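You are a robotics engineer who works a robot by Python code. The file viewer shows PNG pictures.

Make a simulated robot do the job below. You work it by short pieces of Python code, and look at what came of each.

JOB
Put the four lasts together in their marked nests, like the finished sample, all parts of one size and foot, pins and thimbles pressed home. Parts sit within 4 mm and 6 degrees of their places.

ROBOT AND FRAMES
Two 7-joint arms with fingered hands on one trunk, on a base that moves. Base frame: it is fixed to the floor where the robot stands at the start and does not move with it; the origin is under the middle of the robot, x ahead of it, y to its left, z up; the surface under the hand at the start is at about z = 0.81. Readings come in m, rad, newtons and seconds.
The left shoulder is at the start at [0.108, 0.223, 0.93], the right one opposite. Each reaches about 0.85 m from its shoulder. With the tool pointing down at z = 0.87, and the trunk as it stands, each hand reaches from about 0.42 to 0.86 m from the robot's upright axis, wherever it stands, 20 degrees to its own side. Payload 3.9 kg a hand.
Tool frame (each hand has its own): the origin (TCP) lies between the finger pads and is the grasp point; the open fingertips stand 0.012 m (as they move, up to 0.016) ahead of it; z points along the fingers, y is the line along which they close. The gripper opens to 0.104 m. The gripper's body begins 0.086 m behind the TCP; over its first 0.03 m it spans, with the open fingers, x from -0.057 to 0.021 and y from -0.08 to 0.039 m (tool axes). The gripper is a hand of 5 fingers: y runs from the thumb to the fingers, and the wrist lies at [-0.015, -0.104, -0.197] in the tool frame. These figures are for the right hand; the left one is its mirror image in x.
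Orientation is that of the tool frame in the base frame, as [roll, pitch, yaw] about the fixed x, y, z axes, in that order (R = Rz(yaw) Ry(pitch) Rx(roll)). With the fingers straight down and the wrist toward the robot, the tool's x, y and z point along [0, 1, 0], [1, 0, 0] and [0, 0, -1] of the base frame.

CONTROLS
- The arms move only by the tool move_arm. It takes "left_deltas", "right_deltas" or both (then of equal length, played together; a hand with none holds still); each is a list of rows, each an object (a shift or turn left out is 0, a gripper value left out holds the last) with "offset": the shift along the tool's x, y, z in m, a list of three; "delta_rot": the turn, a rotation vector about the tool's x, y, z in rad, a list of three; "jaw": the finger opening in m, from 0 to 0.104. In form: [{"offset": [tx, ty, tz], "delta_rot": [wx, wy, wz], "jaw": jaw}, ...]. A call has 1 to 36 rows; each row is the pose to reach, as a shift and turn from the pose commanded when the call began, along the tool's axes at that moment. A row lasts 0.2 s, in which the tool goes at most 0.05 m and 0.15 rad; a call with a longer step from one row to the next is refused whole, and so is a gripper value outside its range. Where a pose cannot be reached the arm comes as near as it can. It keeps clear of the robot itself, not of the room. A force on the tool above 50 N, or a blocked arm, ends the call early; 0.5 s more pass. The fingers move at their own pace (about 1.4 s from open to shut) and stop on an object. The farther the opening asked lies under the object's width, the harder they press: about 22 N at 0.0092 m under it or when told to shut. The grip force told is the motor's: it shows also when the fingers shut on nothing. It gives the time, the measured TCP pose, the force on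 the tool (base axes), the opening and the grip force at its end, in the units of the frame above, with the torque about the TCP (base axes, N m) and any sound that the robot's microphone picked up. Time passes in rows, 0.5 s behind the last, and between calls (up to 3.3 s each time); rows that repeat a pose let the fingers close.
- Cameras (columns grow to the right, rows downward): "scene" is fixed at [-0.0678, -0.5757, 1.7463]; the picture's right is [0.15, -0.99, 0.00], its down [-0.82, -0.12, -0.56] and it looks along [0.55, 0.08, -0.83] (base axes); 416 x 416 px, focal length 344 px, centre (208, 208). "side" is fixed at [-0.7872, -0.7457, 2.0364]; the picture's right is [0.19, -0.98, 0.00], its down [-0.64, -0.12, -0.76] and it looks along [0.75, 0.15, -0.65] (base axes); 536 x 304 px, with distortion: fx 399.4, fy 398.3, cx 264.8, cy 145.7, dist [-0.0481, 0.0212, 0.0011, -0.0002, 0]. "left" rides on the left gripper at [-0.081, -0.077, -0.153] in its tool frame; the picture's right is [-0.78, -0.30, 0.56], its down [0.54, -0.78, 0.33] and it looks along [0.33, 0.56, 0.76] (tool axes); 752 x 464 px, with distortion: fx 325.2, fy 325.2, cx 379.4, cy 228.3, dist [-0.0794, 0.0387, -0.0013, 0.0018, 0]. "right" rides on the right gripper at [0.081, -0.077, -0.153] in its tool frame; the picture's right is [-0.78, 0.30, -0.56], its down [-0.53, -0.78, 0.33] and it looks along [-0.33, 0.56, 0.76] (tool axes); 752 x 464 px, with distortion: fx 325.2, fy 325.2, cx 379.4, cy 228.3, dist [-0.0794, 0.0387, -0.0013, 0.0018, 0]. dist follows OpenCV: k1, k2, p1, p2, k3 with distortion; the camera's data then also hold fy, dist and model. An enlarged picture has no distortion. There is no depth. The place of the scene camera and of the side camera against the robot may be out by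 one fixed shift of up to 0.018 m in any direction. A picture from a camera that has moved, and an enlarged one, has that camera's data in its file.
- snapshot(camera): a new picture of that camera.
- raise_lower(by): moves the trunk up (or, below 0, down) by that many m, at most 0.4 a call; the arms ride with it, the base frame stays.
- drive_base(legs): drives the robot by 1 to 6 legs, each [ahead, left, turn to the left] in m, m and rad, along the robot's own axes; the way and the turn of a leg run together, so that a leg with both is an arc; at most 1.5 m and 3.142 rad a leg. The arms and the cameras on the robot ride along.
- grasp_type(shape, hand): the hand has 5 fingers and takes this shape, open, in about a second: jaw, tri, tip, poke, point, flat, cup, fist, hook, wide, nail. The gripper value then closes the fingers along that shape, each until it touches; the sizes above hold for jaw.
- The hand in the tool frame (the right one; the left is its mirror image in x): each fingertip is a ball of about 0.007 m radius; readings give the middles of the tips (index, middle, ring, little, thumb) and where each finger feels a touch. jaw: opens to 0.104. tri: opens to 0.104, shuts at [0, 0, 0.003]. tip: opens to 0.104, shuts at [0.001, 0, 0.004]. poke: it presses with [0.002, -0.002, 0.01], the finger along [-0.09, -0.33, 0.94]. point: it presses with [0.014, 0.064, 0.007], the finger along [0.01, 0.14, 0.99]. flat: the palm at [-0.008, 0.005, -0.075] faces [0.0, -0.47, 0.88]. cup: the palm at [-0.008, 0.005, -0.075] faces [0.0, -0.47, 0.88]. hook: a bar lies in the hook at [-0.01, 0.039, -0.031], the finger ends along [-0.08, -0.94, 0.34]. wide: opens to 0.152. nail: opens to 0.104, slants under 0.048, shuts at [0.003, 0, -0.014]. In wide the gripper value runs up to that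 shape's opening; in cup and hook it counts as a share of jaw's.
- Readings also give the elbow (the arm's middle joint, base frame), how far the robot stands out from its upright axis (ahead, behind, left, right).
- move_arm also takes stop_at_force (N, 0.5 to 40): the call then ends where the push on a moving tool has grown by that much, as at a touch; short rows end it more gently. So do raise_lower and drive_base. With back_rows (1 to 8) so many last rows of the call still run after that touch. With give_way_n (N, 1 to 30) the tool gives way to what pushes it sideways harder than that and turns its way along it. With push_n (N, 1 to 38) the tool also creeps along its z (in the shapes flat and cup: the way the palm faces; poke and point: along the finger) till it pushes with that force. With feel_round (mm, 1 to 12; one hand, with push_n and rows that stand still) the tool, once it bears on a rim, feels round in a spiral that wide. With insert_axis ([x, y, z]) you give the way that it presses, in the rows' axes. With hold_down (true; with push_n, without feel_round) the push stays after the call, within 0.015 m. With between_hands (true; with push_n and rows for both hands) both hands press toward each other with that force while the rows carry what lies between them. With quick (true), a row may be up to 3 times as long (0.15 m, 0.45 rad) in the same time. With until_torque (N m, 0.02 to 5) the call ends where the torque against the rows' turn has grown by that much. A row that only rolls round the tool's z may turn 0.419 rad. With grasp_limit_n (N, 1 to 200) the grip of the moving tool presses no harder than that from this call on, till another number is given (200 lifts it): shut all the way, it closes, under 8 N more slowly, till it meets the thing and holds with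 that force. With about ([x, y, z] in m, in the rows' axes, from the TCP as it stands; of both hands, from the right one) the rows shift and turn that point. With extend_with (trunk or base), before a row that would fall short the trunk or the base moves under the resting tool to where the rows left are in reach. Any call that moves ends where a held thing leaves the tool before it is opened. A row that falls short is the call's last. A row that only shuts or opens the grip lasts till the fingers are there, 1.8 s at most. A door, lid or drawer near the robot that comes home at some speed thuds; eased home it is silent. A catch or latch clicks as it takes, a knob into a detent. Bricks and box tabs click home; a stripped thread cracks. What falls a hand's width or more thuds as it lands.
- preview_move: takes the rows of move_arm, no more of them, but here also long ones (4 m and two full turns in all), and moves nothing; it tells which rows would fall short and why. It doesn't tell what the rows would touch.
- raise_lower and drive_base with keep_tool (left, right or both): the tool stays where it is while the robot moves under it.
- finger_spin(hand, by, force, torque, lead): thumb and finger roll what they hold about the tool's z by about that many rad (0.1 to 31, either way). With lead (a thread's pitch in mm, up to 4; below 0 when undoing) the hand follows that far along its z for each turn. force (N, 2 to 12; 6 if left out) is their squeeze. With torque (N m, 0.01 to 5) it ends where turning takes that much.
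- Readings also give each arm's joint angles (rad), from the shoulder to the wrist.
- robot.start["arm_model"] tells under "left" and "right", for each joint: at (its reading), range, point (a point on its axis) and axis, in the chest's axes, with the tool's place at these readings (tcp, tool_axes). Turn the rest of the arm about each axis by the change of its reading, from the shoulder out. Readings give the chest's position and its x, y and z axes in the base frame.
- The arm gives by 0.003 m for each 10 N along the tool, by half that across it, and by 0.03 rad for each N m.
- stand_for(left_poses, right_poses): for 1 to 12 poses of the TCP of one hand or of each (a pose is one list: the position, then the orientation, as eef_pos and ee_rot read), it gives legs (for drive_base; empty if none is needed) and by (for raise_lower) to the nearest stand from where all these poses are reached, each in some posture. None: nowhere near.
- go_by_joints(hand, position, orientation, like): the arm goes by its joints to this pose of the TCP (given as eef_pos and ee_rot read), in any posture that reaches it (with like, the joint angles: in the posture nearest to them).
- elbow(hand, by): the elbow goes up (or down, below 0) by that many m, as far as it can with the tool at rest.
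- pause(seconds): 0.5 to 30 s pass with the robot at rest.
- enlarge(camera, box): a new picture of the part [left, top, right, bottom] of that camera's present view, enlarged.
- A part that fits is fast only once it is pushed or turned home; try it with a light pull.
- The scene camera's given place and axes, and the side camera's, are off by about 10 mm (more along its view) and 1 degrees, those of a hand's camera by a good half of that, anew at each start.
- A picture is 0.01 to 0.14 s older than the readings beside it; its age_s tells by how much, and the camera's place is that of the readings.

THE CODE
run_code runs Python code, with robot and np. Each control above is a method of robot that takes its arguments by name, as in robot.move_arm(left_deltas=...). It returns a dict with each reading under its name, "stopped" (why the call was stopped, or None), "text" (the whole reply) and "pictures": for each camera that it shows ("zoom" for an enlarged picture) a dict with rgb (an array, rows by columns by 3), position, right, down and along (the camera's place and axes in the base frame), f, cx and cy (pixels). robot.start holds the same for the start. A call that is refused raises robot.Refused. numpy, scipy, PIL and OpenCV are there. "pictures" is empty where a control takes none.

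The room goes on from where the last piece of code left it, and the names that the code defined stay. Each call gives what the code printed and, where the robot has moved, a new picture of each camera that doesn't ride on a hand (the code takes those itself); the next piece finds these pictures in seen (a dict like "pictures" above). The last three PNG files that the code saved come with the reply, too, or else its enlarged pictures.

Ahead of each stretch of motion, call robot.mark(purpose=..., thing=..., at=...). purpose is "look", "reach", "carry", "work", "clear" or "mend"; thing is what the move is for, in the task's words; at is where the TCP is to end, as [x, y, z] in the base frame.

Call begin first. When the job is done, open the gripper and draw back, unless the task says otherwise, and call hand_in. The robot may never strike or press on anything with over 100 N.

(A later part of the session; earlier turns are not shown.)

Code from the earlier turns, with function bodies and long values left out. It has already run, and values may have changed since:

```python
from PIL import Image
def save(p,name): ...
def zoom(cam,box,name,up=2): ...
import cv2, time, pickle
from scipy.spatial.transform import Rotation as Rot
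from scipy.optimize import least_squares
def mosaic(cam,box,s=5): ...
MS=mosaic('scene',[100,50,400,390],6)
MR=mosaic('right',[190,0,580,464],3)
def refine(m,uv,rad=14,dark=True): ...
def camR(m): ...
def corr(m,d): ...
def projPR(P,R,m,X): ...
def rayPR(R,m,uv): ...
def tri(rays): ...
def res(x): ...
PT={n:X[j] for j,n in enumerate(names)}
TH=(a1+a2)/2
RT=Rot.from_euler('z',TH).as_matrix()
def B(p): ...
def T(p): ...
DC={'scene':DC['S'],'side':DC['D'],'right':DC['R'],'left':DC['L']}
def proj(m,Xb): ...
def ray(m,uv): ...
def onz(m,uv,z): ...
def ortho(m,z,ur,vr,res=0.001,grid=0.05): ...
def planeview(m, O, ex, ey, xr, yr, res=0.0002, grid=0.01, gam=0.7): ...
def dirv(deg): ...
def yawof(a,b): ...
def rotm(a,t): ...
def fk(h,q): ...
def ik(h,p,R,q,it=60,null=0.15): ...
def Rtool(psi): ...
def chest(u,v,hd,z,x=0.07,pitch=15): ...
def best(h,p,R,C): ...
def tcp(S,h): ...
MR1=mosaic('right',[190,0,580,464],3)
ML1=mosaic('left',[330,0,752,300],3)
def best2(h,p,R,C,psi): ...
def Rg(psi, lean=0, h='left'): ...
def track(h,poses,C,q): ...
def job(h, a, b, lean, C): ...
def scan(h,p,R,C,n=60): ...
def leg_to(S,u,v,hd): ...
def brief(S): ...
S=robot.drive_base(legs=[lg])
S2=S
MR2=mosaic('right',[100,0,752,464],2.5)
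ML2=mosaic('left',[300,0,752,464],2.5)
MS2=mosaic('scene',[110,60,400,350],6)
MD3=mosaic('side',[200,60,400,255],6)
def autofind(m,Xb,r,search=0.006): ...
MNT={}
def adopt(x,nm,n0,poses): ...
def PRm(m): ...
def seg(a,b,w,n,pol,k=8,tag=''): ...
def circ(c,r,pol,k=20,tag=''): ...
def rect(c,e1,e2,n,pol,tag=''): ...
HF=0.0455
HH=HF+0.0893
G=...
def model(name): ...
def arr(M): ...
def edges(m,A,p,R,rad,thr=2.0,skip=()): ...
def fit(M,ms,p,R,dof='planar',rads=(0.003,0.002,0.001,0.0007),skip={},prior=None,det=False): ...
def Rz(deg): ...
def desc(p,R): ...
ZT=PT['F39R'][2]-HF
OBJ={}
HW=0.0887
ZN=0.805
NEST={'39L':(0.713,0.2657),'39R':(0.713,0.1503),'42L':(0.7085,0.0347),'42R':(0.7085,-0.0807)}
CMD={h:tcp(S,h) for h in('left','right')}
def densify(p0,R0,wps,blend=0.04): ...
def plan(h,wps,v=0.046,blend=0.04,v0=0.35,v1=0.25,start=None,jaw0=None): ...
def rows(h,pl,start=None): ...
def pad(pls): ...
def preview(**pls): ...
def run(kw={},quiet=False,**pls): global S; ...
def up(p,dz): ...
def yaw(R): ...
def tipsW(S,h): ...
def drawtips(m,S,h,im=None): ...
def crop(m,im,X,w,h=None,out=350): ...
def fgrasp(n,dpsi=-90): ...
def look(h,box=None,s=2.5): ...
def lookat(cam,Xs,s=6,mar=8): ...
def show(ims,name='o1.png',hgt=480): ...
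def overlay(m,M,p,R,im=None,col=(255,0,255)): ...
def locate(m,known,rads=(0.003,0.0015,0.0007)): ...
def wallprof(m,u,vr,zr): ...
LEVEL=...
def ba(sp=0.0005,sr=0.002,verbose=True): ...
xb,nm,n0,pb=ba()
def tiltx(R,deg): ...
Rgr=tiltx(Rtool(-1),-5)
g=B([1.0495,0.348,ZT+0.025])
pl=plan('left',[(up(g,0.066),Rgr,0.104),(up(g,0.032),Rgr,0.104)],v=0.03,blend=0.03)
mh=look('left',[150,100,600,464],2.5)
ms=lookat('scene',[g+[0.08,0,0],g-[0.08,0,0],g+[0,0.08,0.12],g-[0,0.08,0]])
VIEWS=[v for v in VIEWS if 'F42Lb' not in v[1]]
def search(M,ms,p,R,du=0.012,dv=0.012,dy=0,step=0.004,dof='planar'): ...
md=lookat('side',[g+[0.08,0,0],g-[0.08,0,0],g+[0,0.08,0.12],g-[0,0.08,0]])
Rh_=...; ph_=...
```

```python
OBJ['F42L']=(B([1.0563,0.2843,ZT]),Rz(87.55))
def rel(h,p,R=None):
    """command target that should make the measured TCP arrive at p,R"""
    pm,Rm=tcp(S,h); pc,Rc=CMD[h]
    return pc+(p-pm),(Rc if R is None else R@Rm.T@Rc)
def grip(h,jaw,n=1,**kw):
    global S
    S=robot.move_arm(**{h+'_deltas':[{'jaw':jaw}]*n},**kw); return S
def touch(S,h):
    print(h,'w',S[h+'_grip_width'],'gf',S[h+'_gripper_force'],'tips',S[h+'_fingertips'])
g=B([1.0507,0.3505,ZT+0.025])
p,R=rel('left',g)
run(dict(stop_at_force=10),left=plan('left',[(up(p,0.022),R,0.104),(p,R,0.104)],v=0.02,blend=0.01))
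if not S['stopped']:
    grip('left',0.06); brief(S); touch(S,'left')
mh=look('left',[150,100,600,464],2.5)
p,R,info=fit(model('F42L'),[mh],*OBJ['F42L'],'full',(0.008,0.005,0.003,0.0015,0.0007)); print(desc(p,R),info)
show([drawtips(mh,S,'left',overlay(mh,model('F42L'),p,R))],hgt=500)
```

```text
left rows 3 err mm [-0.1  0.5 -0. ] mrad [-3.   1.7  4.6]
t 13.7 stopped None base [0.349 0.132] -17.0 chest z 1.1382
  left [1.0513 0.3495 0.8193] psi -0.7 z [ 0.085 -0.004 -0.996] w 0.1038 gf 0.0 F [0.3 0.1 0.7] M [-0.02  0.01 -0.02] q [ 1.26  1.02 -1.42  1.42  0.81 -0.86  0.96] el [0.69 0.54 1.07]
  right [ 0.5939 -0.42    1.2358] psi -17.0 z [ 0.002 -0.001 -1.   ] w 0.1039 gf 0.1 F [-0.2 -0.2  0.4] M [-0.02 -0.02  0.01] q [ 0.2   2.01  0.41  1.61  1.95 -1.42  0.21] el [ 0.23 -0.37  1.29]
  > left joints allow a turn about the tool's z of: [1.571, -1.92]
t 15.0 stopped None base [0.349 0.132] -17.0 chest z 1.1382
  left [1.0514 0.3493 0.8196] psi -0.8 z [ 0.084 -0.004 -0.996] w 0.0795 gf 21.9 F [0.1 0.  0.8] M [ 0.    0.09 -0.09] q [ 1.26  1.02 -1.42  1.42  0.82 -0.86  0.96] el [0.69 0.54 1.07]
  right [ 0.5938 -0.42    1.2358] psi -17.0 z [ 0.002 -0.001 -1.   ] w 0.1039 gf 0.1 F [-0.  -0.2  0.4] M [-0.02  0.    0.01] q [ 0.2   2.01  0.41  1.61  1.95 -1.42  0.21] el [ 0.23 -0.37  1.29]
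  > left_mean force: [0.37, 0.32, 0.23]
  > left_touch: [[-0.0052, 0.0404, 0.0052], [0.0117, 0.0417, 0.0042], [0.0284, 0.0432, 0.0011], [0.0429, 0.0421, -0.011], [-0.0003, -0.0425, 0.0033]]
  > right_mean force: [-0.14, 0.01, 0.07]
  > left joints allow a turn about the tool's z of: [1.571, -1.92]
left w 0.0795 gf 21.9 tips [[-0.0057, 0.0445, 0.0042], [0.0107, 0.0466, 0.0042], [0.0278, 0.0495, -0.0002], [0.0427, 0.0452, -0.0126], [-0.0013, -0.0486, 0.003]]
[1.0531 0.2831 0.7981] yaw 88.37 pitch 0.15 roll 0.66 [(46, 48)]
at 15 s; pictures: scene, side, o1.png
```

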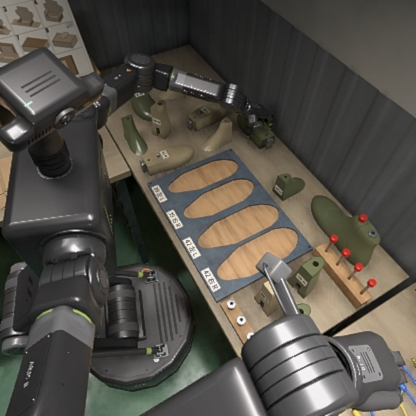

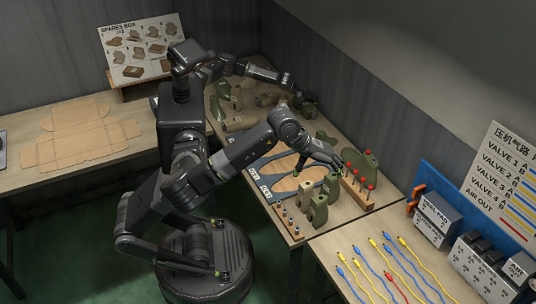

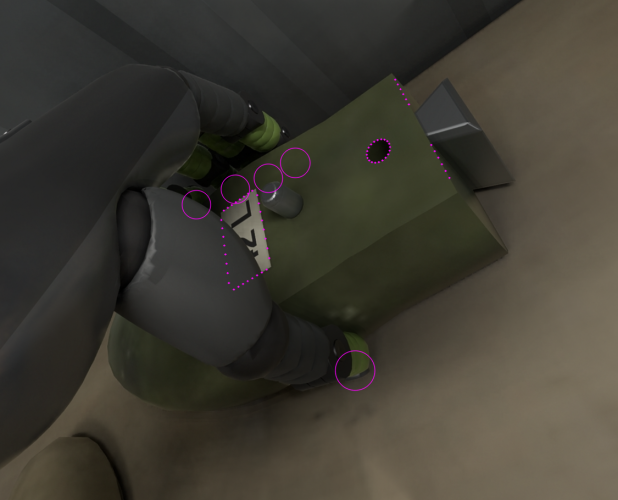

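```python
def inhand(h,p,R):
    pt,Rt=tcp(S,h); return Rt.T@(p-pt),Rt.T@R
def handfor(IH,p,R):
    Rt=R@IH[1].T; return p-Rt@IH[0],Rt
def objnow(h,IH):
    pt,Rt=tcp(S,h); return pt+Rt@IH[0],Rt@IH[1]
def nestpose(k,z=0): return B([*NEST[k],ZN+z]),Rz(0)
def RZ(deg): return Rot.from_euler('z',deg,degrees=True).as_matrix()
p,R,info=fit(model('F42L'),[mh],np.r_[p[:2],ZT+0.002],Rz(yaw(R)),'planar',(0.002,0.001))
IH=inhand('left',np.r_[p[:2],ZT],R); IHc=inhand('left',p,R)
pt,Rt=handfor(IH,*nestpose('42L')); p0,R0=CMD['left']
pl=plan('left',[(p0+B([-0.008,0,0.125]),R0,None,0.03),(B([0.95,0.25,0.945]),RZ(-25)@R0,None,0.06),(up(pt,0.075),Rt,None,0.04),(up(pt,0.018),Rt,None)],v=0.042)
preview(left=pl)
robot.mark(purpose='carry',thing='forepart 42 L',at=pt.tolist())
run(left=pl); touch(S,'left')
def views3(h,pc,Rc,ext=((0,0,0),(0.2,0,0),(0,0.05,0.05),(0,-0.05,0.05),(0.2,0.05,0),(0.2,-0.05,0),(-0.08,0,0))):
    Xs=pc+np.array(ext)@Rc.T
    return look(h,[150,60,640,464] if h=='left' else [112,60,602,464],2.5),lookat('scene',Xs),lookat('side',Xs)
pe,Re=objnow('left',IH); mh,ms,md=views3('left',pe,Re); M=model('F42L')
print('pred',desc(pe,Re))
a=fit(M,[mh],*objnow('left',IHc),'full',(0.005,0.003,0.0015,0.0007)); print('hand',desc(*a[:2]),a[2])
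b=fit(M,[ms,md],*a[:2],'full',(0.004,0.003,0.0015,0.0007)); print('fixed',desc(*b[:2]),b[2])
show([overlay(mh,M,*a[:2]),overlay(ms,M,*b[:2]),overlay(md,M,*b[:2])],hgt=420)
```

```text
preview {'left': 19} every row is in reach
left fingertips at the last pose, as now bent (base frame): [[0.464, -0.614, 0.848], [0.473, -0.628, 0.848], [0.482, -0.643, 0.853], [0.495, -0.651, 0.865], [0.539, -0.561, 0.841]]
left rows 19 err mm [ 2.3 -3.5 17.4] mrad [-13.   -2.1   0.4]
t 19.4 stopped stopped in row 19 (left hand): the held thing left the tool; the commanded pose is now the measured one base [0.349 0.132] -17.0 chest z 1.1375
  left [0.7765 0.0361 0.865 ] psi -89.4 z [ 0.    -0.097 -0.995] w 0.0661 gf 0.0 F [-0.4  0.9  3.4] M [-0.07 -0.06  0.01] q [ 1.34  0.73 -1.45  1.92  1.41 -0.83 -0.12] el [0.74 0.46 1.06]
  right [ 0.5946 -0.4221  1.2348] psi -17.0 z [ 0.002  0.001 -1.   ] w 0.1039 gf 0.2 F [ 0.4 -0.1  0.4] M [-0.   -0.02  0.01] q [ 0.2   2.02  0.42  1.6   1.96 -1.42  0.2 ] el [ 0.23 -0.37  1.28]
  > left_touch: [-, [0.0146, 0.036, 0.0124], -, -, -]
  > left joints allow a turn about the tool's z of: [2.967, -2.793]
  > stopped in row 19 (left hand): the held thing left the tool; the commanded pose is now the measured one
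left w 0.0661 gf 0.0 tips [[-0.0058, 0.042, 0.0048], [0.0113, 0.0359, 0.004], [0.0269, 0.0376, 0.0002], [0.0419, 0.0352, -0.0106], [-0.0001, -0.042, 0.0032]]
pred [0.7109 0.0308 0.8403] yaw 0.02 pitch -0.12 roll -0.74
hand [0.7055 0.0191 0.8545] yaw 4.83 pitch 11.79 roll -1.30 [(14, 16)]
fixed [0.7    0.0161 0.8624] yaw 7.08 pitch 12.70 roll 7.27 [(8, 20), (19, 32)]
at 19 s; pictures: scene, side, o1.png
```

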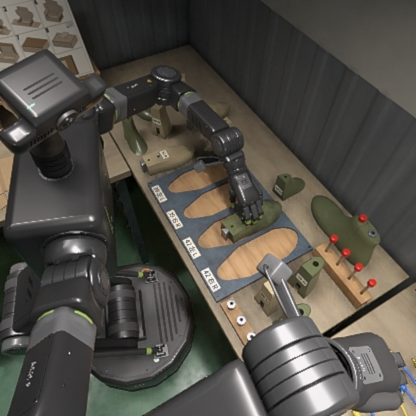

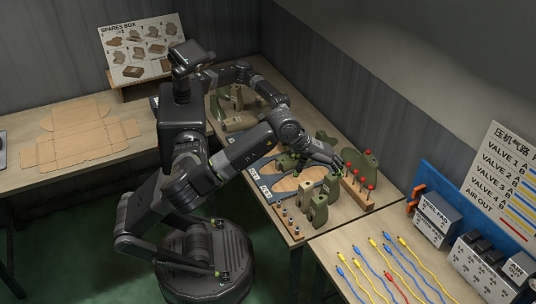

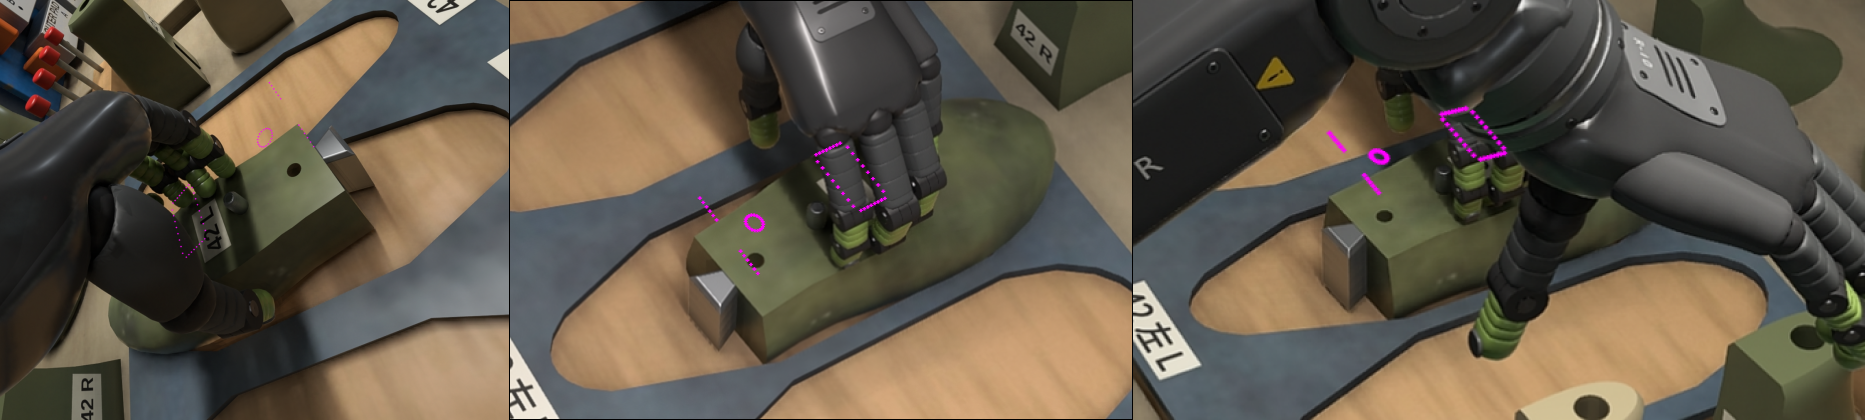

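```python
def tagged(M,tags): return [s for s in M if s[5].startswith(tags)]
hs=refine(ms,tuple(np.array([757-510,260])*ms['rgb'].shape[0]/420),12)[0]; hd=refine(md,tuple(np.array([1384-1133,216])*md['rgb'].shape[0]/420),9)[0]; hh=refine(mh,tuple(np.array([293,170])*mh['rgb'].shape[0]/420),26)[0]
Xh=tri([ray(ms,hs),ray(md,hd),ray(mh,hh)]); print(T(Xh),proj(ms,Xh)-hs,proj(md,Xh)-hd,proj(mh,Xh)-hh)
out=[]
for y in (-8,-4,0,4,8):
  for pt_ in (-3,0,3):
    for ro in (-6,0,6):
        R=RT@Rot.from_euler('ZYX',[y,pt_,ro],degrees=True).as_matrix(); out.append(fit(M,[mh,ms,md],Xh-R@[0.0162,0,HF],R,'full',(0.002,0.001,0.0007)))
p,R,info=max(out,key=lambda o:sum(i[0] for i in o[2])); print(desc(p,R),info)
OBJ['F42L']=(p,R)
show([overlay(mh,M,p,R),overlay(ms,M,p,R)],hgt=700)
print(S['text'])
```

```text
[0.7335 0.0174 0.8561] [1.2151 1.2729] [ 0.5244 -1.4291] [ 4.7469 -0.142 ]
[0.7187 0.0168 0.8108] yaw 6.08 pitch -2.62 roll 0.68 [(19, 23), (43, 48), (13, 51)]
clock: 19.4
left_eef_pos: [0.501, -0.5944, 0.865]
left_ee_rot: [3.044, 0.001, -0.906]
left_wrist_force: [0.5, 0.9, 3.4]
left_wrist_torque: [-0.09, 0.02, 0.01]
left_grip_width: 0.0661
left_gripper_force: 0.0
left_shape: jaw
left_fingertips: [[-0.0058, 0.042, 0.0048], [0.0113, 0.0359, 0.004], [0.0269, 0.0376, 0.0002], [0.0419, 0.0352, -0.0106], [-0.0001, -0.042, 0.0032]]
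left_touch: [-, [0.0146, 0.036, 0.0124], -, -, -]
left_joint angles: [1.339, 0.733, -1.452, 1.92, 1.412, -0.826, -0.119]
left_elbow: [0.8139, -0.3059, 1.0609]
right_eef_pos: [0.0267, -0.7287, 1.2348]
right_ee_rot: [3.14, -0.002, 0.358]
right_wrist_force: [0.2, -0.4, 0.4]
right_wrist_torque: [-0.02, -0.01, 0.01]
right_grip_width: 0.1039
right_gripper_force: 0.2
right_shape: jaw
right_fingertips: [[0.0059, 0.058, 0.0028], [-0.0107, 0.0589, 0.0038], [-0.0281, 0.0584, 0.0003], [-0.0431, 0.0574, -0.0193], [-0.0009, -0.0588, 0.0019]]
right_joint angles: [0.199, 2.016, 0.415, 1.602, 1.957, -1.419, 0.204]
right_elbow: [-0.1548, -0.4051, 1.2828]
left joints allow a turn about the tool's z of: [2.967, -2.793]
trunk travel left (down, up): [-0.253, 0.139]
robot x, y, heading: [0.3169, -0.1971, -1.213]
stands out: [0.499, 0.393, 0.492, 0.587]
chest position: [0.3148, -0.1903, 1.1375]
chest axes: [[0.3482, -0.9347, -0.0721], [0.9371, 0.349, 0.0015], [0.0237, -0.0681, 0.9974]]
stopped in row 19 (left hand): the held thing left the tool; the commanded pose is now the measured one
at 19 s; pictures: o1.png
```

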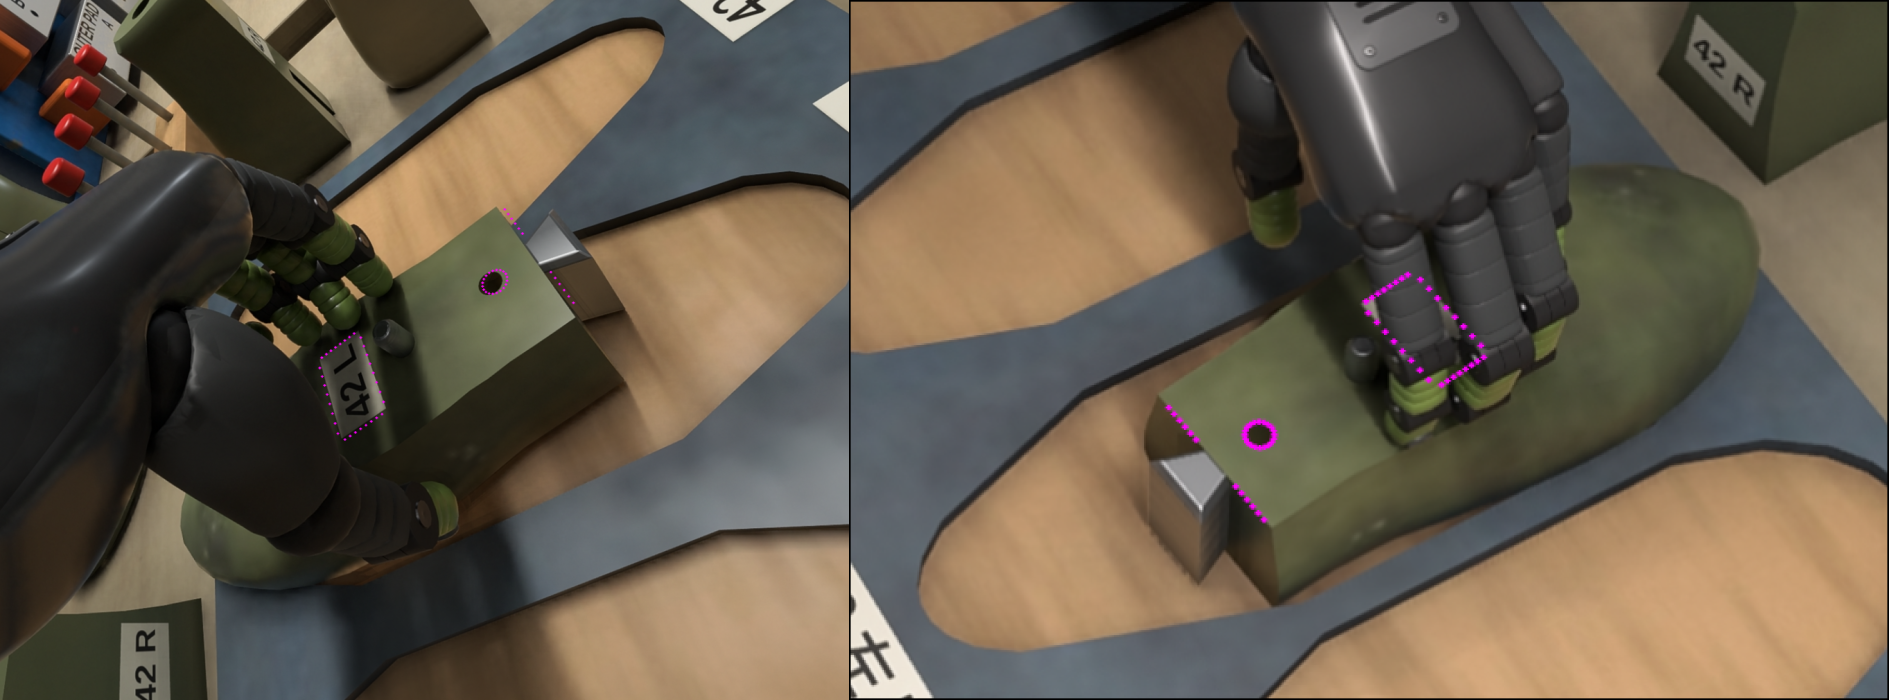

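```python
ZP=0.8110
res_=0.00025; ur=(0.585,0.93); vr=(-0.14,0.33)
o=ortho(MS2,ZP,ur,vr,res_,0).astype(np.float32); o=cv2.GaussianBlur(o,(0,0),1.2)
gr=o.mean(2); bg=cv2.medianBlur(gr.astype(np.uint8),5).astype(np.float32)
wood=((o[...,0]-o[...,2])>0.25*gr+3).astype(np.uint8)
n_,lab,st,cen=cv2.connectedComponentsWithStats(wood)
POLY={}
def pix2uv(c): return np.c_[ur[1]-c[:,1]*res_,vr[1]-c[:,0]*res_]
def profile_edge(c,nrm):
    ss=np.arange(-12,30,0.5); g_=c[None]+ss[:,None]*nrm
    return ss,cv2.remap(o,g_[None,:,0].astype(np.float32),g_[None,:,1].astype(np.float32),cv2.INTER_LINEAR)[0]
for k,(u0,v0) in NEST.items():
    l=lab[int((ur[1]-0.70)/res_),int((vr[1]-v0)/res_)]
    c=max(cv2.findContours((lab==l).astype(np.uint8),cv2.RETR_EXTERNAL,cv2.CHAIN_APPROX_NONE)[0],key=len)
    hull=cv2.convexHull(c)[:,0].astype(float); uv=pix2uv(hull)
    # the visible wood = top outline intersected with the floor outline; add the floor outline moved back to true place
    Pc=T(PRm(MS2)[0]); uv2=Pc[:2]+(uv-Pc[:2])*(Pc[2]-ZN)/(Pc[2]-ZP)
    h2=cv2.convexHull(np.vstack([uv,uv2]).astype(np.float32)); POLY[k]=cv2.approxPolyDP(h2,0.0003,True)[:,0].astype(float)
    print(k,POLY[k].min(0),POLY[k].max(0),len(POLY[k]))
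PM=[]
for k,pg in POLY.items():
    cc=pg.mean(0)
    for a,b in zip(pg,np.roll(pg,-1,0)):
        L=np.linalg.norm(b-a)
        if L<0.005: continue
        t=(b-a)/L; w=np.array([-t[1],t[0]]); w*=np.sign(w@(cc-a)); w3=[*w,0]; kk=max(1,int(L/0.008))
        for s_ in (np.arange(kk)+0.5)/kk:
            X_=np.array([*(a+(b-a)*s_),0]); PM+=[(X_,np.array([*t,0]),np.array(w3),-np.array(w3),1,'n'+k),(X_,np.array([*t,0]),np.array(w3),np.array(w3),-1,'f'+k)]
for k,(u0,v0) in NEST.items(): PM+=rect([0.6065,v0+0.0003,0.0002],[0.012,0,0],[0,0.0355,0],[0,0,1],1,'L'+k)
for n in ('sc1','sc2','sc3'): PM+=circ([*T(PT[n])[:2],0.0003],0.004,-1,10,'scr')
PP=(np.array([0,0,ZP]),RT.copy())
# settle the samples on the mean of the good views
A=arr(PM); acc=[[] for _ in PM]
for mm in (MS2,MS,MR,MR1,ML1,ML2,MD3):
    for i,uv,nn in edges(mm,A,*PP,0.0012,4.0):
        Xw=A[0][i]@RT.T+PP[0]; d=(proj(mm,Xw+0.001*(RT@A[2][i]))-proj(mm,Xw))@nn; acc[i].append((uv-proj(mm,Xw))@nn/d*0.001)
PM2=[]
for s_,a in zip(PM,acc):
    if s_[5][0] in 'nf' and len(a)>=1 and np.std(a)<0.0005 and abs(np.median(a))<0.001: PM2.append((s_[0]+np.median(a)*s_[2],)+s_[1:])
    elif s_[5][0] in 'nf' and not a: PM2.append(s_)
    elif s_[5][0]=='L' or s_[5]=='scr': PM2.append(s_)
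tags=np.array([s_[5] for s_ in PM]); off={t:np.median(sum([acc[i] for i in np.nonzero(tags==t)[0]],[]) or [0]) for t in set(tags) if t[0]=='L'}
print({str(k):round(v*1000,1) for k,v in sorted(off.items())})
PM=[((s_[0]+off[s_[5]]*s_[2],)+s_[1:]) if s_[5][0]=='L' else s_ for s_ in PM2]
mh_full=look('left',[230,0,752,464],2.5)
for mm in (MS2,MD3,MR,MR1,ML1,ML2,mh_full):
    p,R,info=fit(PM,[mm],*PP,'full',(0.004,0.002,0.001,0.0007)); print(mm['cam'],np.round(T(p+R@[0.77,0.05,0])-[0.77,0.05,ZP],4)*1000,np.round(T(Rot.from_matrix(R@RT.T).as_rotvec())*1000,1),info)
show([overlay(mh_full,PM,p,R)],hgt=600)
```

```text
39L [0.6392 0.2183] [0.9042 0.3094] 29
39R [0.6392 0.1077] [0.9047 0.1989] 30
42L [ 0.6292 -0.0165] [0.9145 0.0814] 29
42R [ 0.6295 -0.1265] [ 0.9145 -0.0285] 25
{'L39La': np.float64(1.2), 'L39Lb': np.float64(-1.8), 'L39Lc': np.float64(-0.2), 'L39Ld': np.float64(0.3), 'L39Ra': np.float64(1.1), 'L39Rb': np.float64(0.2), 'L39Rc': np.float64(0.3), 'L39Rd': np.float64(-0.0), 'L42La': np.float64(1.1), 'L42Lb': np.float64(-1.5), 'L42Lc': np.float64(0.4), 'L42Ld': np.float64(0.0), 'L42Ra': np.float64(1.0), 'L42Rb': np.float64(-1.3), 'L42Rc': np.float64(0.4), 'L42Rd': np.float64(-0.0)}
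scene [-0.2 -0.2  0.4] [-0.3  0.6 -0.2] [(381, 383)]
side [-0.4 -0.5  0.7] [-0.9  0.8 -0.1] [(209, 221)]
right [-0.  -0.1  0. ] [0.5 0.1 0.4] [(267, 277)]
right [-0.2 -0.1  0.2] [-0.2  0.4  0.4] [(293, 293)]
left [ 0.9 -0.1 -1.4] [ 0.8 -4.7  0.7] [(59, 61)]
left [-0.5 -0.   0.7] [-2.  -0.9 -0.5] [(122, 133)]
left [-1.1 -1.2 -4.4] [-12.4   9.3   5.7] [(38, 48)]
at 19 s; pictures: o1.png
```

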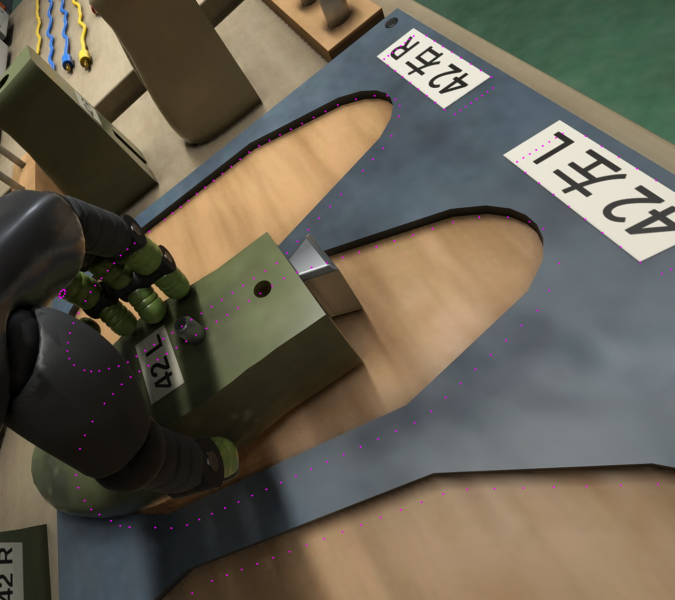

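```python
def register(m,rads=(0.003,0.002,0.001,0.0007),wide=0,verbose=True):
    """fit plate in a hand view, then store the camera pose that makes the plate sit at its true place"""
    m.pop('PR',None); P,Rc=PRm(m); c=[]
    rng_=np.arange(-wide,wide+1e-9,0.004) if wide else [0]
    for a in rng_:
        for b in rng_: c.append(fit(PM,[m],PP[0]+B([a,b,0]),PP[1],'full',rads,prior=(0.004,0.01)))
    p,R,info=max(c,key=lambda o:o[2][0][0]); Q=PP[1]@R.T
    m['PR']=(PP[0]+Q@(P-p),Q@Rc); pt=m['tcp'][0]; m['tcpW']=(PP[0]+Q@(pt-p),Q@m['tcp'][1])
    if verbose: print(' reg',info,'tcp true-read mm',np.round(T(m['tcpW'][0]-pt)*1000,1),'mrad',np.round(T(Rot.from_matrix(Q).as_rotvec())*1000,1))
    return m
register(mh_full,wide=0.008)
pp_,RR_=mh_full['tcp']; print(RR_.T@(mh_full['position']-pp_),MNT['left'][0])
r=robot.snapshot(camera='left'); print(r['pictures']['left']['age_s'],r['pictures']['left']['position'],mh_full['position'],r['text'])
for ms_ in ([mh_full],[ms,md],[mh_full,ms,md]):
    out=[]
    for z_ in (0,-0.005):
        Xh=onz(ms,hs,0.856+z_); R=RT@Rot.from_euler('ZYX',[6,-2.3,0],degrees=True).as_matrix()
        out.append(fit(M,ms_,Xh-R@[0.0162,0,HF],R,'full',(0.002,0.001,0.0007)))
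    p,R,info=max(out,key=lambda o:sum(i[0] for i in o[2])); print(desc(p,R),info)
show([overlay(mh_full,M,p,R,overlay(mh_full,PM,*PP))],hgt=600)
```

```text
reg [(112, 140)] tcp true-read mm [ 0.   8.5 -0.1] mrad [-3.4  2.   1.3]
[-0.0842 -0.0765 -0.1562] [-0.0803 -0.0762 -0.1517]
0.108 [ 0.521  -0.4719  1.0131] [ 0.521  -0.4719  1.0131] taken
[0.7206 0.0219 0.8073] yaw 5.82 pitch -1.96 roll 0.55 [(64, 64)]
[0.7216 0.0201 0.8045] yaw 5.97 pitch -3.32 roll 0.79 [(42, 47), (42, 54)]
[0.7227 0.0197 0.8041] yaw 7.15 pitch -4.00 roll 0.26 [(35, 63), (34, 47), (43, 56)]
at 19 s; pictures: o1.png
```

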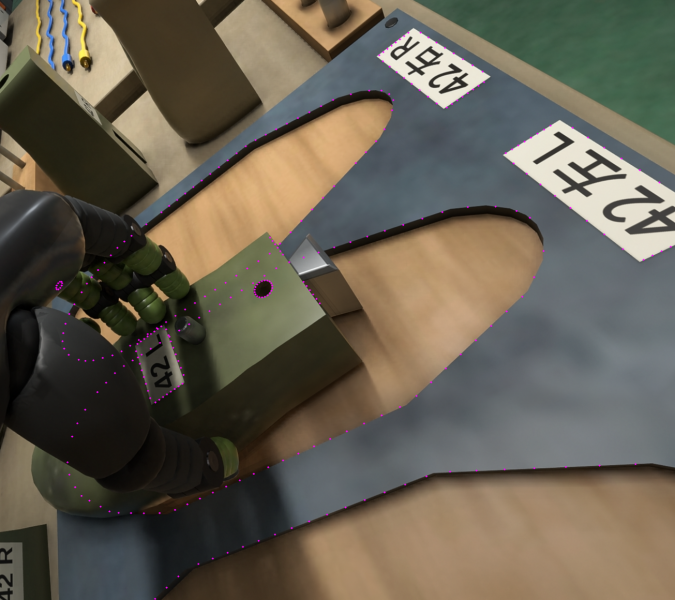

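```python
t=tipsW(S,'left'); ims=[]
for mm,w in ((ms,200),(md,150),(mh_full,700)):
    im=drawtips(mm,S,'left'); 
    if mm is mh_full:
        keep=mm.pop('PR'); im=drawtips(mm,S,'left'); ims.append(crop(mm,im,t.mean(0),w,out=500)); mm['PR']=keep
    else: ims.append(crop(mm,im,t.mean(0),w,out=500))
show(ims,hgt=500)
for mm in [v[0] for v in VIEWS if v[0]['cam']=='left']+[mh_full]:
    pp_,RR_=mm['tcp']; print(RR_.T@(mm['position']-pp_),Rot.from_matrix(RR_.T@camR(mm)).as_rotvec())
```

```text
[-0.0783 -0.0759 -0.1515] [-0.676  -0.6702 -2.5087]
[-0.0813 -0.0762 -0.1509] [-0.6754 -0.67   -2.5049]
[-0.0811 -0.0767 -0.1529] [-0.6702 -0.6709 -2.5074]
[-0.0842 -0.0765 -0.1562] [-0.6733 -0.6702 -2.5077]
at 19 s; pictures: o1.png
```

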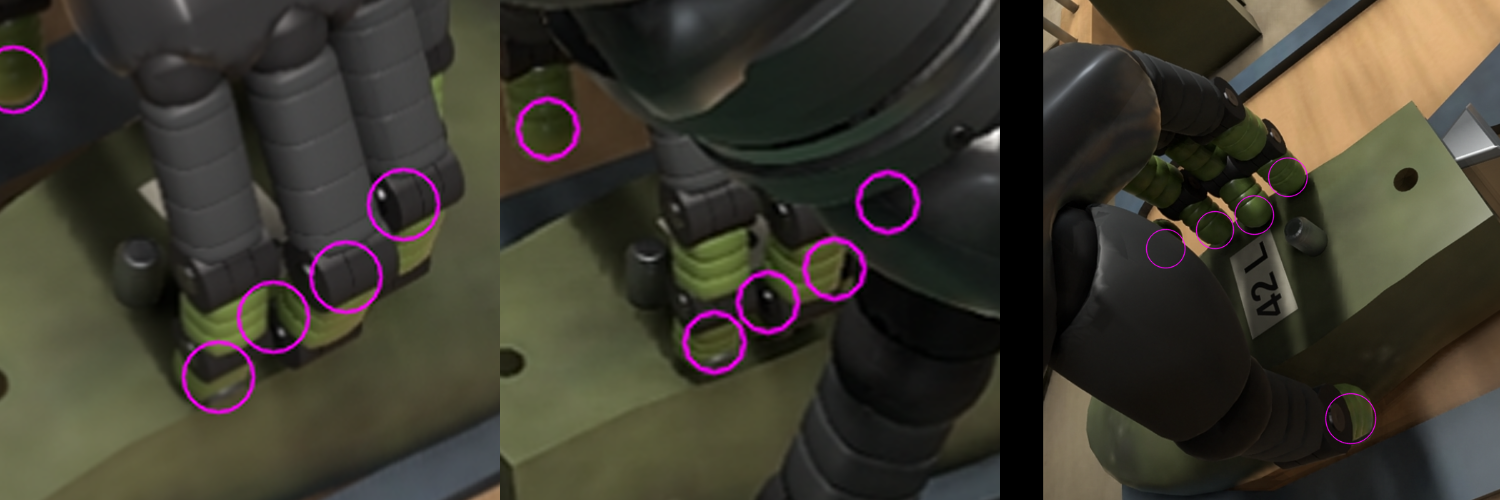

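```python
OBJ['F42L']=(B([0.7215,0.0205,0.8055]),RT@Rot.from_euler('ZYX',[5.9,-2.3,0.5],degrees=True).as_matrix())
p,R=OBJ['F42L']; g=p+R@[0.072,0,0.0155]; Rgr=Rtool(-86); print(T(g))
robot.mark(purpose='mend',thing='forepart 42 L',at=g.tolist())
p0,R0=CMD['left']
pl=[(up(p0,0.006),R0,0.104)]+plan('left',[(np.r_[g[:2],0.871],Rgr,0.104)],v=0.012,start=(up(p0,0.006),R0))
run(left=pl)
pe,Re=OBJ['F42L']; mh,ms,md=views3('left',pe,Re)
mh=look('left',[200,0,752,464],2.5); pp_,RR_=mh['tcp']; print(RR_.T@(mh['position']-pp_))
register(mh,wide=0.008)
for ms_ in ([mh],[ms,md],[mh,ms,md]):
    p,R,info=fit(M,ms_,pe,Re,'full',(0.004,0.002,0.001,0.0007)); print(desc(p,R),info)
show([overlay(mh,M,p,R,overlay(mh,PM,*PP)),drawtips(ms,S,'left',overlay(ms,M,p,R))],hgt=500)
```

```text
[0.7925 0.0277 0.8239]
left rows 5 err mm [-1.1  2.8  1.4] mrad [5.2 5.4 4.1]
t 21.4 stopped None base [0.349 0.132] -17.0 chest z 1.1368
  left [0.7914 0.0305 0.8724] psi -85.8 z [-0.005  0.005 -1.   ] w 0.0968 gf 0.0 F [-0.3  0.2 -0.5] M [ 0.    0.04 -0.01] q [ 1.4   0.65 -1.46  1.84  1.39 -0.94 -0.03] el [0.75 0.43 1.07]
  right [ 0.595  -0.4211  1.2366] psi -17.0 z [ 0.003  0.001 -1.   ] w 0.1039 gf 0.1 F [0.2 0.6 0.1] M [ 0.01  0.01 -0.02] q [ 0.2   2.02  0.42  1.6   1.96 -1.42  0.21] el [ 0.23 -0.37  1.29]
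  > left joints allow a turn about the tool's z of: [2.967, -2.793]
[-0.0813 -0.0775 -0.1515]
 reg [(89, 112)] tcp true-read mm [ 2.1  6.2 -0.3] mrad [ 0.  -3.9 -1.7]
[0.7209 0.022  0.8086] yaw 5.71 pitch -1.90 roll 0.91 [(64, 64)]
[0.722  0.0199 0.8039] yaw 5.68 pitch -3.49 roll -0.05 [(61, 61), (59, 62)]
[0.7226 0.0198 0.8034] yaw 5.55 pitch -3.78 roll -0.49 [(30, 35), (60, 61), (57, 62)]
at 26 s; pictures: scene, side, o1.png
```

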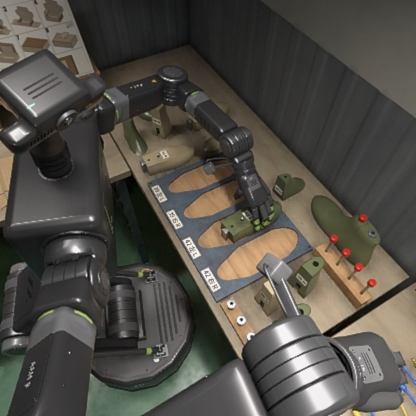

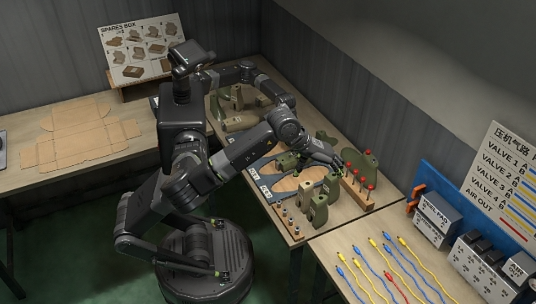

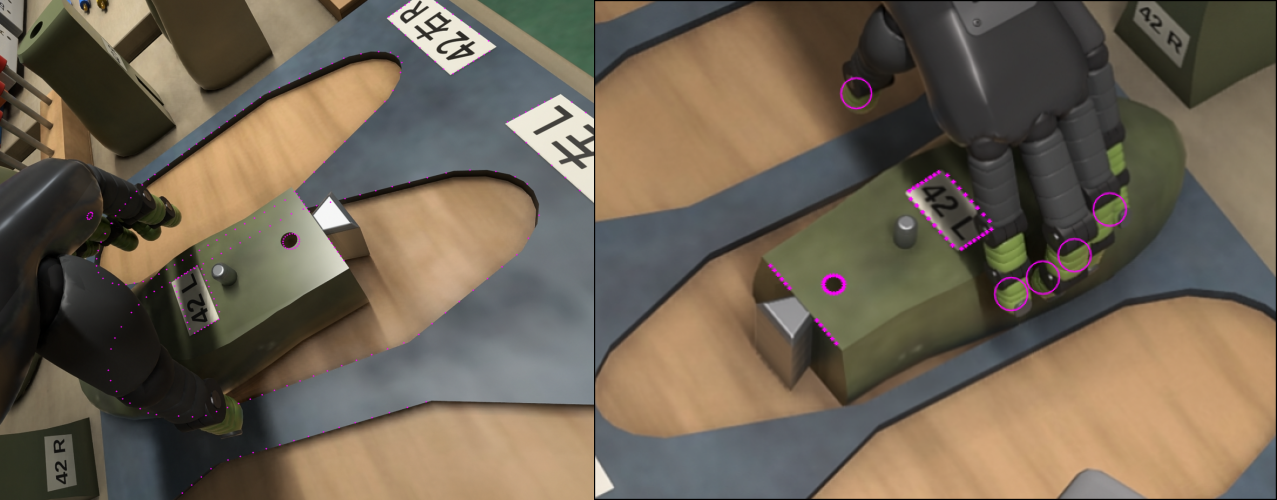

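```python
mhA=look('left',[200,0,752,464],2.5); register(mhA,wide=0.008); print(mhA['tcp'][1].T@(mhA['position']-mhA['tcp'][0]))
VP={}
for i,u in enumerate(np.arange(0.60,0.93,0.06)):
    for j,v in enumerate(np.arange(-0.12,0.33,0.08)): VP['vp%d_%d'%(i,j)]=B([u,v,ZP])
def addplate(m,keepPR=True):
    p,R,info=fit(PM,[m],*PP,'full',(0.001,0.0007)); A=arr(PM); e=edges(m,A,p,R,0.0007); Xs=A[0][[x[0] for x in e]]
    hull=cv2.convexHull(Xs[:,:2].astype(np.float32)); o={}
    for n,X in VP.items():
        q=T(X); q[2]=0
        if cv2.pointPolygonTest(hull,(float(q[0]),float(q[1])),True)>-0.01: o[n]=proj(m,p+R@q)
    return o
PT.update(VP)
for mm,o in VIEWS:
    if any(mm is x for x in (MS2,MD3,MR,MR1,ML2)): o.update(addplate(mm))
VIEWS.append((mhA,addplate(mhA))); print(len(VIEWS[-1][1]))
LEVEL+=[('vp0_0',n,0) for n in VP if n!='vp0_0']+[('vp0_0','sc1',-0.0005)]
t0=time.time(); xb,nm,n0,pb=ba(); print(time.time()-t0)
for n in ['sc1','sc2','sc3','H42L','F42R','vp2_2','F39R','H39R']: print(n,T(xb[n0+3*nm.index(n):][:3]),T(PT[n]))
Image.fromarray(np.zeros((8,8,3),np.uint8)).save('o1.png')
```

```text
reg [(89, 112)] tcp true-read mm [ 2.1  6.2 -0.3] mrad [ 0.1 -4.1 -1.8]
[-0.0813 -0.0775 -0.1515]
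17
43.034357932167794 []
[[-7.4409 18.1265  9.3753  5.9754  8.7848  0.0838]
 [-5.1273  7.9475 -4.0068 -6.5545 -4.1189 -2.97  ]
 [ 0.6618 -1.4155 -9.776   1.7951  6.895  -1.1841]
 [ 4.612   6.2046 -0.151  -0.4272 -3.7741 -3.1072]]
[[-0.1  0.2  0.4  0.7 -0.1 -1.3]
 [ 0.1  0.4  0.1 -0.2 -0.9  2.1]
 [-0.1  0.1 -0.9 -0.1  0.1 -0.2]
 [-0.  -0.1 -0.4  0.7  0.9 -0.5]
 [-0.2 -0.2  0.4 -0.7  0.8  1.5]
 [-0.4 -0.7 -0.7 -2.4  2.4  0.5]
 [ 0.7  0.2  1.2 -1.4 -2.4 -1.7]]
16.81799030303955
sc1 [0.5937 0.3168 0.8144] [0.5966 0.3198 0.8115]
sc2 [0.9106 0.3176 0.8145] [0.915  0.32   0.8116]
sc3 [ 0.9118 -0.1344  0.8146] [ 0.9155 -0.1343  0.8115]
H42L [ 0.7209 -0.2948  0.9318] [ 0.7232 -0.2951  0.9298]
F42R [0.7369 0.7968 0.843 ] [0.7413 0.8013 0.8405]
vp2_2 [0.7169 0.0386 0.814 ] [0.72  0.04  0.811]
F39R [0.6245 0.391  0.8432] [0.6277 0.3943 0.8405]
H39R [0.7418 0.5365 0.9321] [0.7457 0.54   0.9299]
at 30 s; pictures: o1.png
```

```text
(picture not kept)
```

```python
def readopt(x,nm,n0,poses):
    global RT,TH,ZT,ZN,ZP,HF,HH,HW,PM,PP,KS
    ns=[n for n in nm]; A_=np.array([PT[n] for n in ns]); B_=x[n0:].reshape(-1,3)
    ca,cb=A_.mean(0),B_.mean(0); a=A_-ca; b=B_-cb
    th=np.arctan2((a[:,0]*b[:,1]-a[:,1]*b[:,0]).sum(),(a[:,:2]*b[:,:2]).sum()); Q=RZ(np.degrees(th)); k=(a@Q.T*b).sum()/(a*a).sum()
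    f=lambda X:cb+k*(np.asarray(X)-ca)@Q.T
    print('scale',k,'rot deg',np.degrees(th),'rms mm',1000*np.sqrt(((f(A_)-B_)**2).sum(1).mean()))
    old=RT.copy(); TH+=th; RT=RZ(np.degrees(TH)); fz=lambda z:cb[2]+k*(z-ca[2]); g=lambda uv:T(f(old@np.array([uv[0],uv[1],ZP])))[:2]
    for n in NEST: NEST[n]=tuple(g(NEST[n])); POLY[n]=np.array([g(q) for q in POLY[n]])
    PM=[(np.r_[g(s[0]),s[0][2]],)+s[1:] for s in PM]
    for n in OBJ: OBJ[n]=(f(OBJ[n][0]),Q@OBJ[n][1])
    for n in PT: PT[n]=f(PT[n])
    for n in VP: VP[n]=f(VP[n])
    ZT,ZN,ZP=fz(ZT),fz(ZN),fz(ZP); HF*=k; HH*=k; HW*=k; KS*=k; PP=(np.array([0,0,ZP]),RT.copy())
    for s_ in G:
        for q in G[s_]: G[s_][q]*=k
    adopt(x,nm,n0,poses)
KS=1.0
readopt(xb,nm,n0,pb); print(ZT,ZN,ZP,HF,HH,HW,NEST)
for s_ in G: G[s_].update(lw=0.018,ll=0.010,hr=0.0043,lz=0.0771,sz=0.047,tr=0.0081,wl=0.0318)
def model(name):
    k=name[0]; g=G[int(name[1:3])]; sd=1 if name[3]=='R' else -1
    if k=='F':
        M=circ([g['hx'],0,HF],g['hr'],-1,20,'hole')+rect([g['lx'],sd*g['ly'],HF+0.0003],[g['ll'],0,0],[0,g['lw'],0],[0,0,1],1,'lab')
        M+=seg([0,0.008,HF],[0,0.025,HF],[1,0,0],[0,0,1],0,6,'rear')+seg([0,-0.008,HF],[0,-0.025,HF],[1,0,0],[0,0,1],0,6,'rear')
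    if k=='H':
        M=circ([g['tx'],0,HH],g['tr'],-1,24,'hole')+seg([0,-g['tw'],HH],[0,g['tw'],HH],[-1,0,0],[0,0,1],0,12,'top')
        M+=rect([0.0003,0,g['lz']],[0,0.017,0],[0,0,0.012],[1,0,0],1,'lab')
        M+=seg([0,0.0077,0.012],[0,0.0077,0.046],[0,-1,0],[1,0,0],-1,8,'s1')+seg([0,-0.0077,0.012],[0,-0.0077,0.046],[0,1,0],[1,0,0],-1,8,'s2')+seg([0,-0.0077,g['sz']],[0,0.0077,g['sz']],[0,0,-1],[1,0,0],-1,5,'s3')
    if k=='W':
        M=circ([g['hx'],0,HW],0.0045,-1,20,'hole')+seg([0,-g['tw'],HW],[0,g['tw'],HW],[1,0,0],[0,0,1],0,12,'top')
        M+=rect([-0.0003,0,g['wl']],[0,0.017,0],[0,0,0.012],[-1,0,0],1,'lab')
    return M
M=model('F42L')
for ms_ in ([mhA],[ms,md],[mhA,ms,md]):
    p,R,info=fit(M,ms_,*OBJ['F42L'],'full',(0.004,0.002,0.001,0.0007),det=True); print(desc(p,R),info)
for n in ('F39R','F42R'):
    p,R,info=fit(model(n),[m for m,o in VIEWS if n in o and m['cam']=='left' or m is MR and n=='F39R'],*OBJ[n],'planarz',(0.001,0.0007),det=True); print(n,desc(p,R))
S=robot.pause(seconds=0.5) if False else S
t=tipsW(S2,'left'); im=drawtips(ML2,S2,'left'); t2=tipsW(S2,'right'); im2=drawtips(MR2,S2,'right')
show([crop(ML2,im,t[1],260),crop(ML2,im,t[4],260),crop(MR2,im2,t2[1],260),crop(MR2,im2,t2[4],260)],hgt=350)
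```

```text
scale 0.9953308782223447 rot deg 0.10671471346408506 rms mm 0.19556685137012253
0.7979129826182054 0.8079043310666846 0.8138763163360186 0.04528755495911668 0.13417060238437206 0.08828584889832197 {'39L': (np.float64(0.7101069581827281), np.float64(0.26197229387037785)), '39R': (np.float64(0.7101069581827282), np.float64(0.14711111052351925)), '42L': (np.float64(0.7056279692307277), np.float64(0.03205086100101618)), '42R': (np.float64(0.7056279692307277), np.float64(-0.08281032234584236))}
     left {'hole': 0.05, 'laba': 0.01, 'labb': 0.01, 'labc': -0.04, 'labd': -0.02, 'rear': 0.03}
[0.7179 0.0192 0.8116] yaw 5.72 pitch -1.86 roll 0.78 [(64, 64)]
     scene {'hole': -0.06, 'laba': 0.15, 'labb': -0.11, 'labc': 0.08, 'labd': 0.05, 'rear': 0.18}
     side {'hole': -0.18, 'laba': -0.14, 'labb': 0.08, 'labc': -0.15, 'labd': 0.15, 'rear': 0.04}
[0.7191 0.0175 0.8066] yaw 5.72 pitch -3.40 roll 0.10 [(61, 61), (59, 62)]
     left {'hole': 0.23, 'labc': 0.02, 'labd': 0.09, 'rear': -0.11}
     scene {'hole': -0.06, 'laba': -0.03, 'labb': 0.06, 'labc': 0.24, 'labd': 0.07, 'rear': 0.22}
     side {'hole': -0.21, 'laba': -0.34, 'labb': 0.19, 'labc': 0.01, 'labd': 0.22, 'rear': 0.02}
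[0.7195 0.0171 0.8064] yaw 5.55 pitch -3.68 roll -0.56 [(30, 35), (60, 61), (57, 62)]
     right {'hole': -0.09, 'laba': -0.12, 'labb': 0.33, 'labc': 0.1, 'labd': 0.05, 'rear': 0.01}
     left {'hole': 0.11, 'laba': -0.4, 'labb': 0.33, 'labc': 0.02, 'labd': 0.08, 'rear': -0.11}
     left {'hole': -0.04, 'laba': -0.21, 'labb': 0.3, 'labc': 0.12, 'labd': 0.12, 'rear': 0.04}
F39R [0.6099 0.3904 0.7979] yaw -2.28 pitch 0.00 roll 0.00
     left {'hole': -0.08, 'laba': 0.46, 'labb': -0.2, 'labc': -0.06, 'labd': 0.08, 'rear': 0.19}
     left {'hole': -0.3, 'laba': 0.39, 'labb': -0.07, 'labc': 0.31, 'labd': -0.03, 'rear': 0.33}
F42R [0.7388 0.8107 0.7982] yaw -93.16 pitch 0.00 roll 0.00
at 30 s; pictures: o1.png
```

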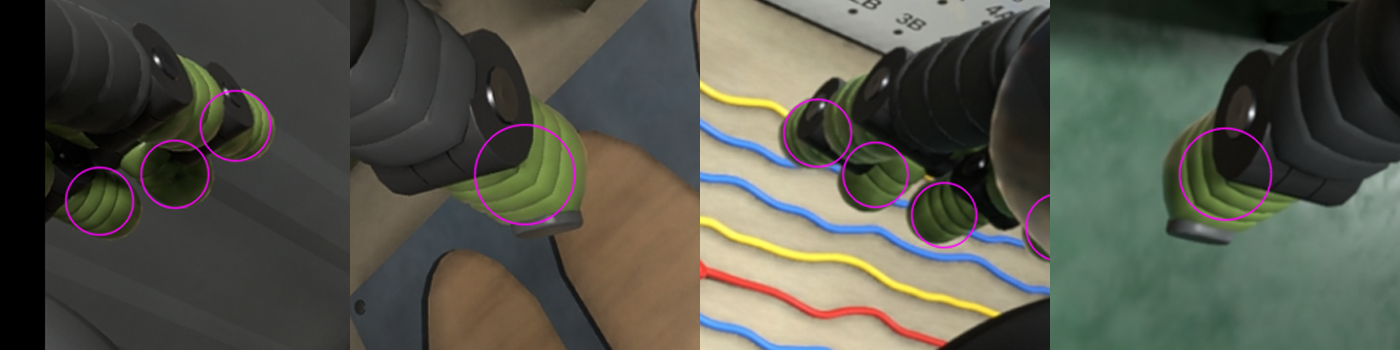

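```python
G[39]['lx']=0.0733; G[42]['lx']=0.0788; G[39]['hx']=0.0151; G[42]['hx']=0.0162; M=model('F42L')
for ms_ in ([mhA],[ms,md],[mhA,ms,md]):
    p,R,info=fit(M,ms_,*OBJ['F42L'],'full',(0.004,0.002,0.001,0.0007)); print(desc(p,R),info)
OBJ['F42L']=(p,R)
g=p+R@[0.072,-0.001,0]; g[2]=0.827; print(T(g))
pc,Rc=rel('left',g,Rtool(-85))
run(dict(stop_at_force=6),left=plan('left',[(up(pc,0.03),Rc,0.104),(pc,Rc,0.104)],v=0.02,blend=0.01))
if not S['stopped']:
    grip('left',0.06); brief(S); touch(S,'left')
def settle(): 
    for i in range(2): robot.snapshot(camera='side')
settle()
mh=register(look('left',[200,0,752,464],2.5),wide=0.004)
p,R,info=fit(M,[mh],*OBJ['F42L'],'full',(0.008,0.005,0.003,0.0015,0.0007)); print(desc(p,R),info)
show([drawtips(mh,S,'left',overlay(mh,M,p,R))],hgt=500)
```

```text
[0.718  0.018  0.8103] yaw 5.72 pitch -1.86 roll 0.09 [(64, 64)]
[0.718  0.0175 0.8072] yaw 6.14 pitch -2.46 roll 0.57 [(61, 61), (60, 62)]
[0.7195 0.0172 0.8063] yaw 5.52 pitch -3.75 roll -0.57 [(30, 38), (49, 63), (47, 62)]
[0.7912 0.0231 0.827 ]
left rows 4 err mm [-1.3  2.6  0.3] mrad [ 5.1 -1.6 -2.1]
t 34.4 stopped None base [0.349 0.131] -17.1 chest z 1.1368
  left [0.7909 0.0229 0.8259] psi -85.4 z [ 0.007 -0.    -1.   ] w 0.0971 gf 0.1 F [0.6 0.2 0.6] M [-0.03 -0.04  0.  ] q [ 1.31  0.63 -1.5   1.8   1.3  -0.86 -0.03] el [0.75 0.43 1.05]
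  right [ 0.5941 -0.4221  1.2366] psi -17.1 z [ 0.003  0.001 -1.   ] w 0.1039 gf 0.1 F [ 0.  -0.3  0.1] M [-0.04  0.02  0.02] q [ 0.2   2.02  0.42  1.6   1.96 -1.42  0.21] el [ 0.23 -0.37  1.29]
  > left_touch: [-, [0.0109, 0.0566, 0.0089], -, -, -]
  > left joints allow a turn about the tool's z of: [2.967, -2.793]
t 35.2 stopped None base [0.349 0.131] -17.1 chest z 1.1368
  left [0.7916 0.0235 0.8263] psi -85.6 z [ 0.006 -0.002 -1.   ] w 0.0836 gf 14.8 F [ 0.7 -3.7  2.1] M [-0.05 -0.02 -0.07] q [ 1.31  0.63 -1.5   1.8   1.3  -0.86 -0.03] el [0.75 0.43 1.05]
  right [ 0.594  -0.4218  1.2367] psi -17.1 z [ 0.003  0.001 -1.   ] w 0.1039 gf 0.0 F [ 1.  -0.4  0.4] M [-0.04 -0.01  0.  ] q [ 0.2   2.02  0.42  1.6   1.96 -1.42  0.21] el [ 0.23 -0.37  1.29]
  > left_mean force: [0.2, -0.17, 2.11]
  > left_touch: [[-0.0074, 0.0462, 0.0073], -, [0.0277, 0.0445, 0.001], [0.0429, 0.0423, -0.0134], [-0.0015, -0.0469, 0.0049]]
  > right_mean force: [0.1, -0.16, 0.25]
  > left joints allow a turn about the tool's z of: [2.967, -2.793]
left w 0.0836 gf 14.8 tips [[-0.0062, 0.048, 0.0023], [0.0111, 0.0581, 0.0039], [0.0277, 0.05, 0.0004], [0.0433, 0.0467, -0.014], [-0.0011, -0.0483, 0.0033]]
 reg [(64, 74)] tcp true-read mm [-0.4  1.8  0.5] mrad [-1.3  6.1  2.4]
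[0.7182 0.0177 0.809 ] yaw 5.76 pitch -1.67 roll -0.23 [(53, 54)]
at 35 s; pictures: scene, side, o1.png
```

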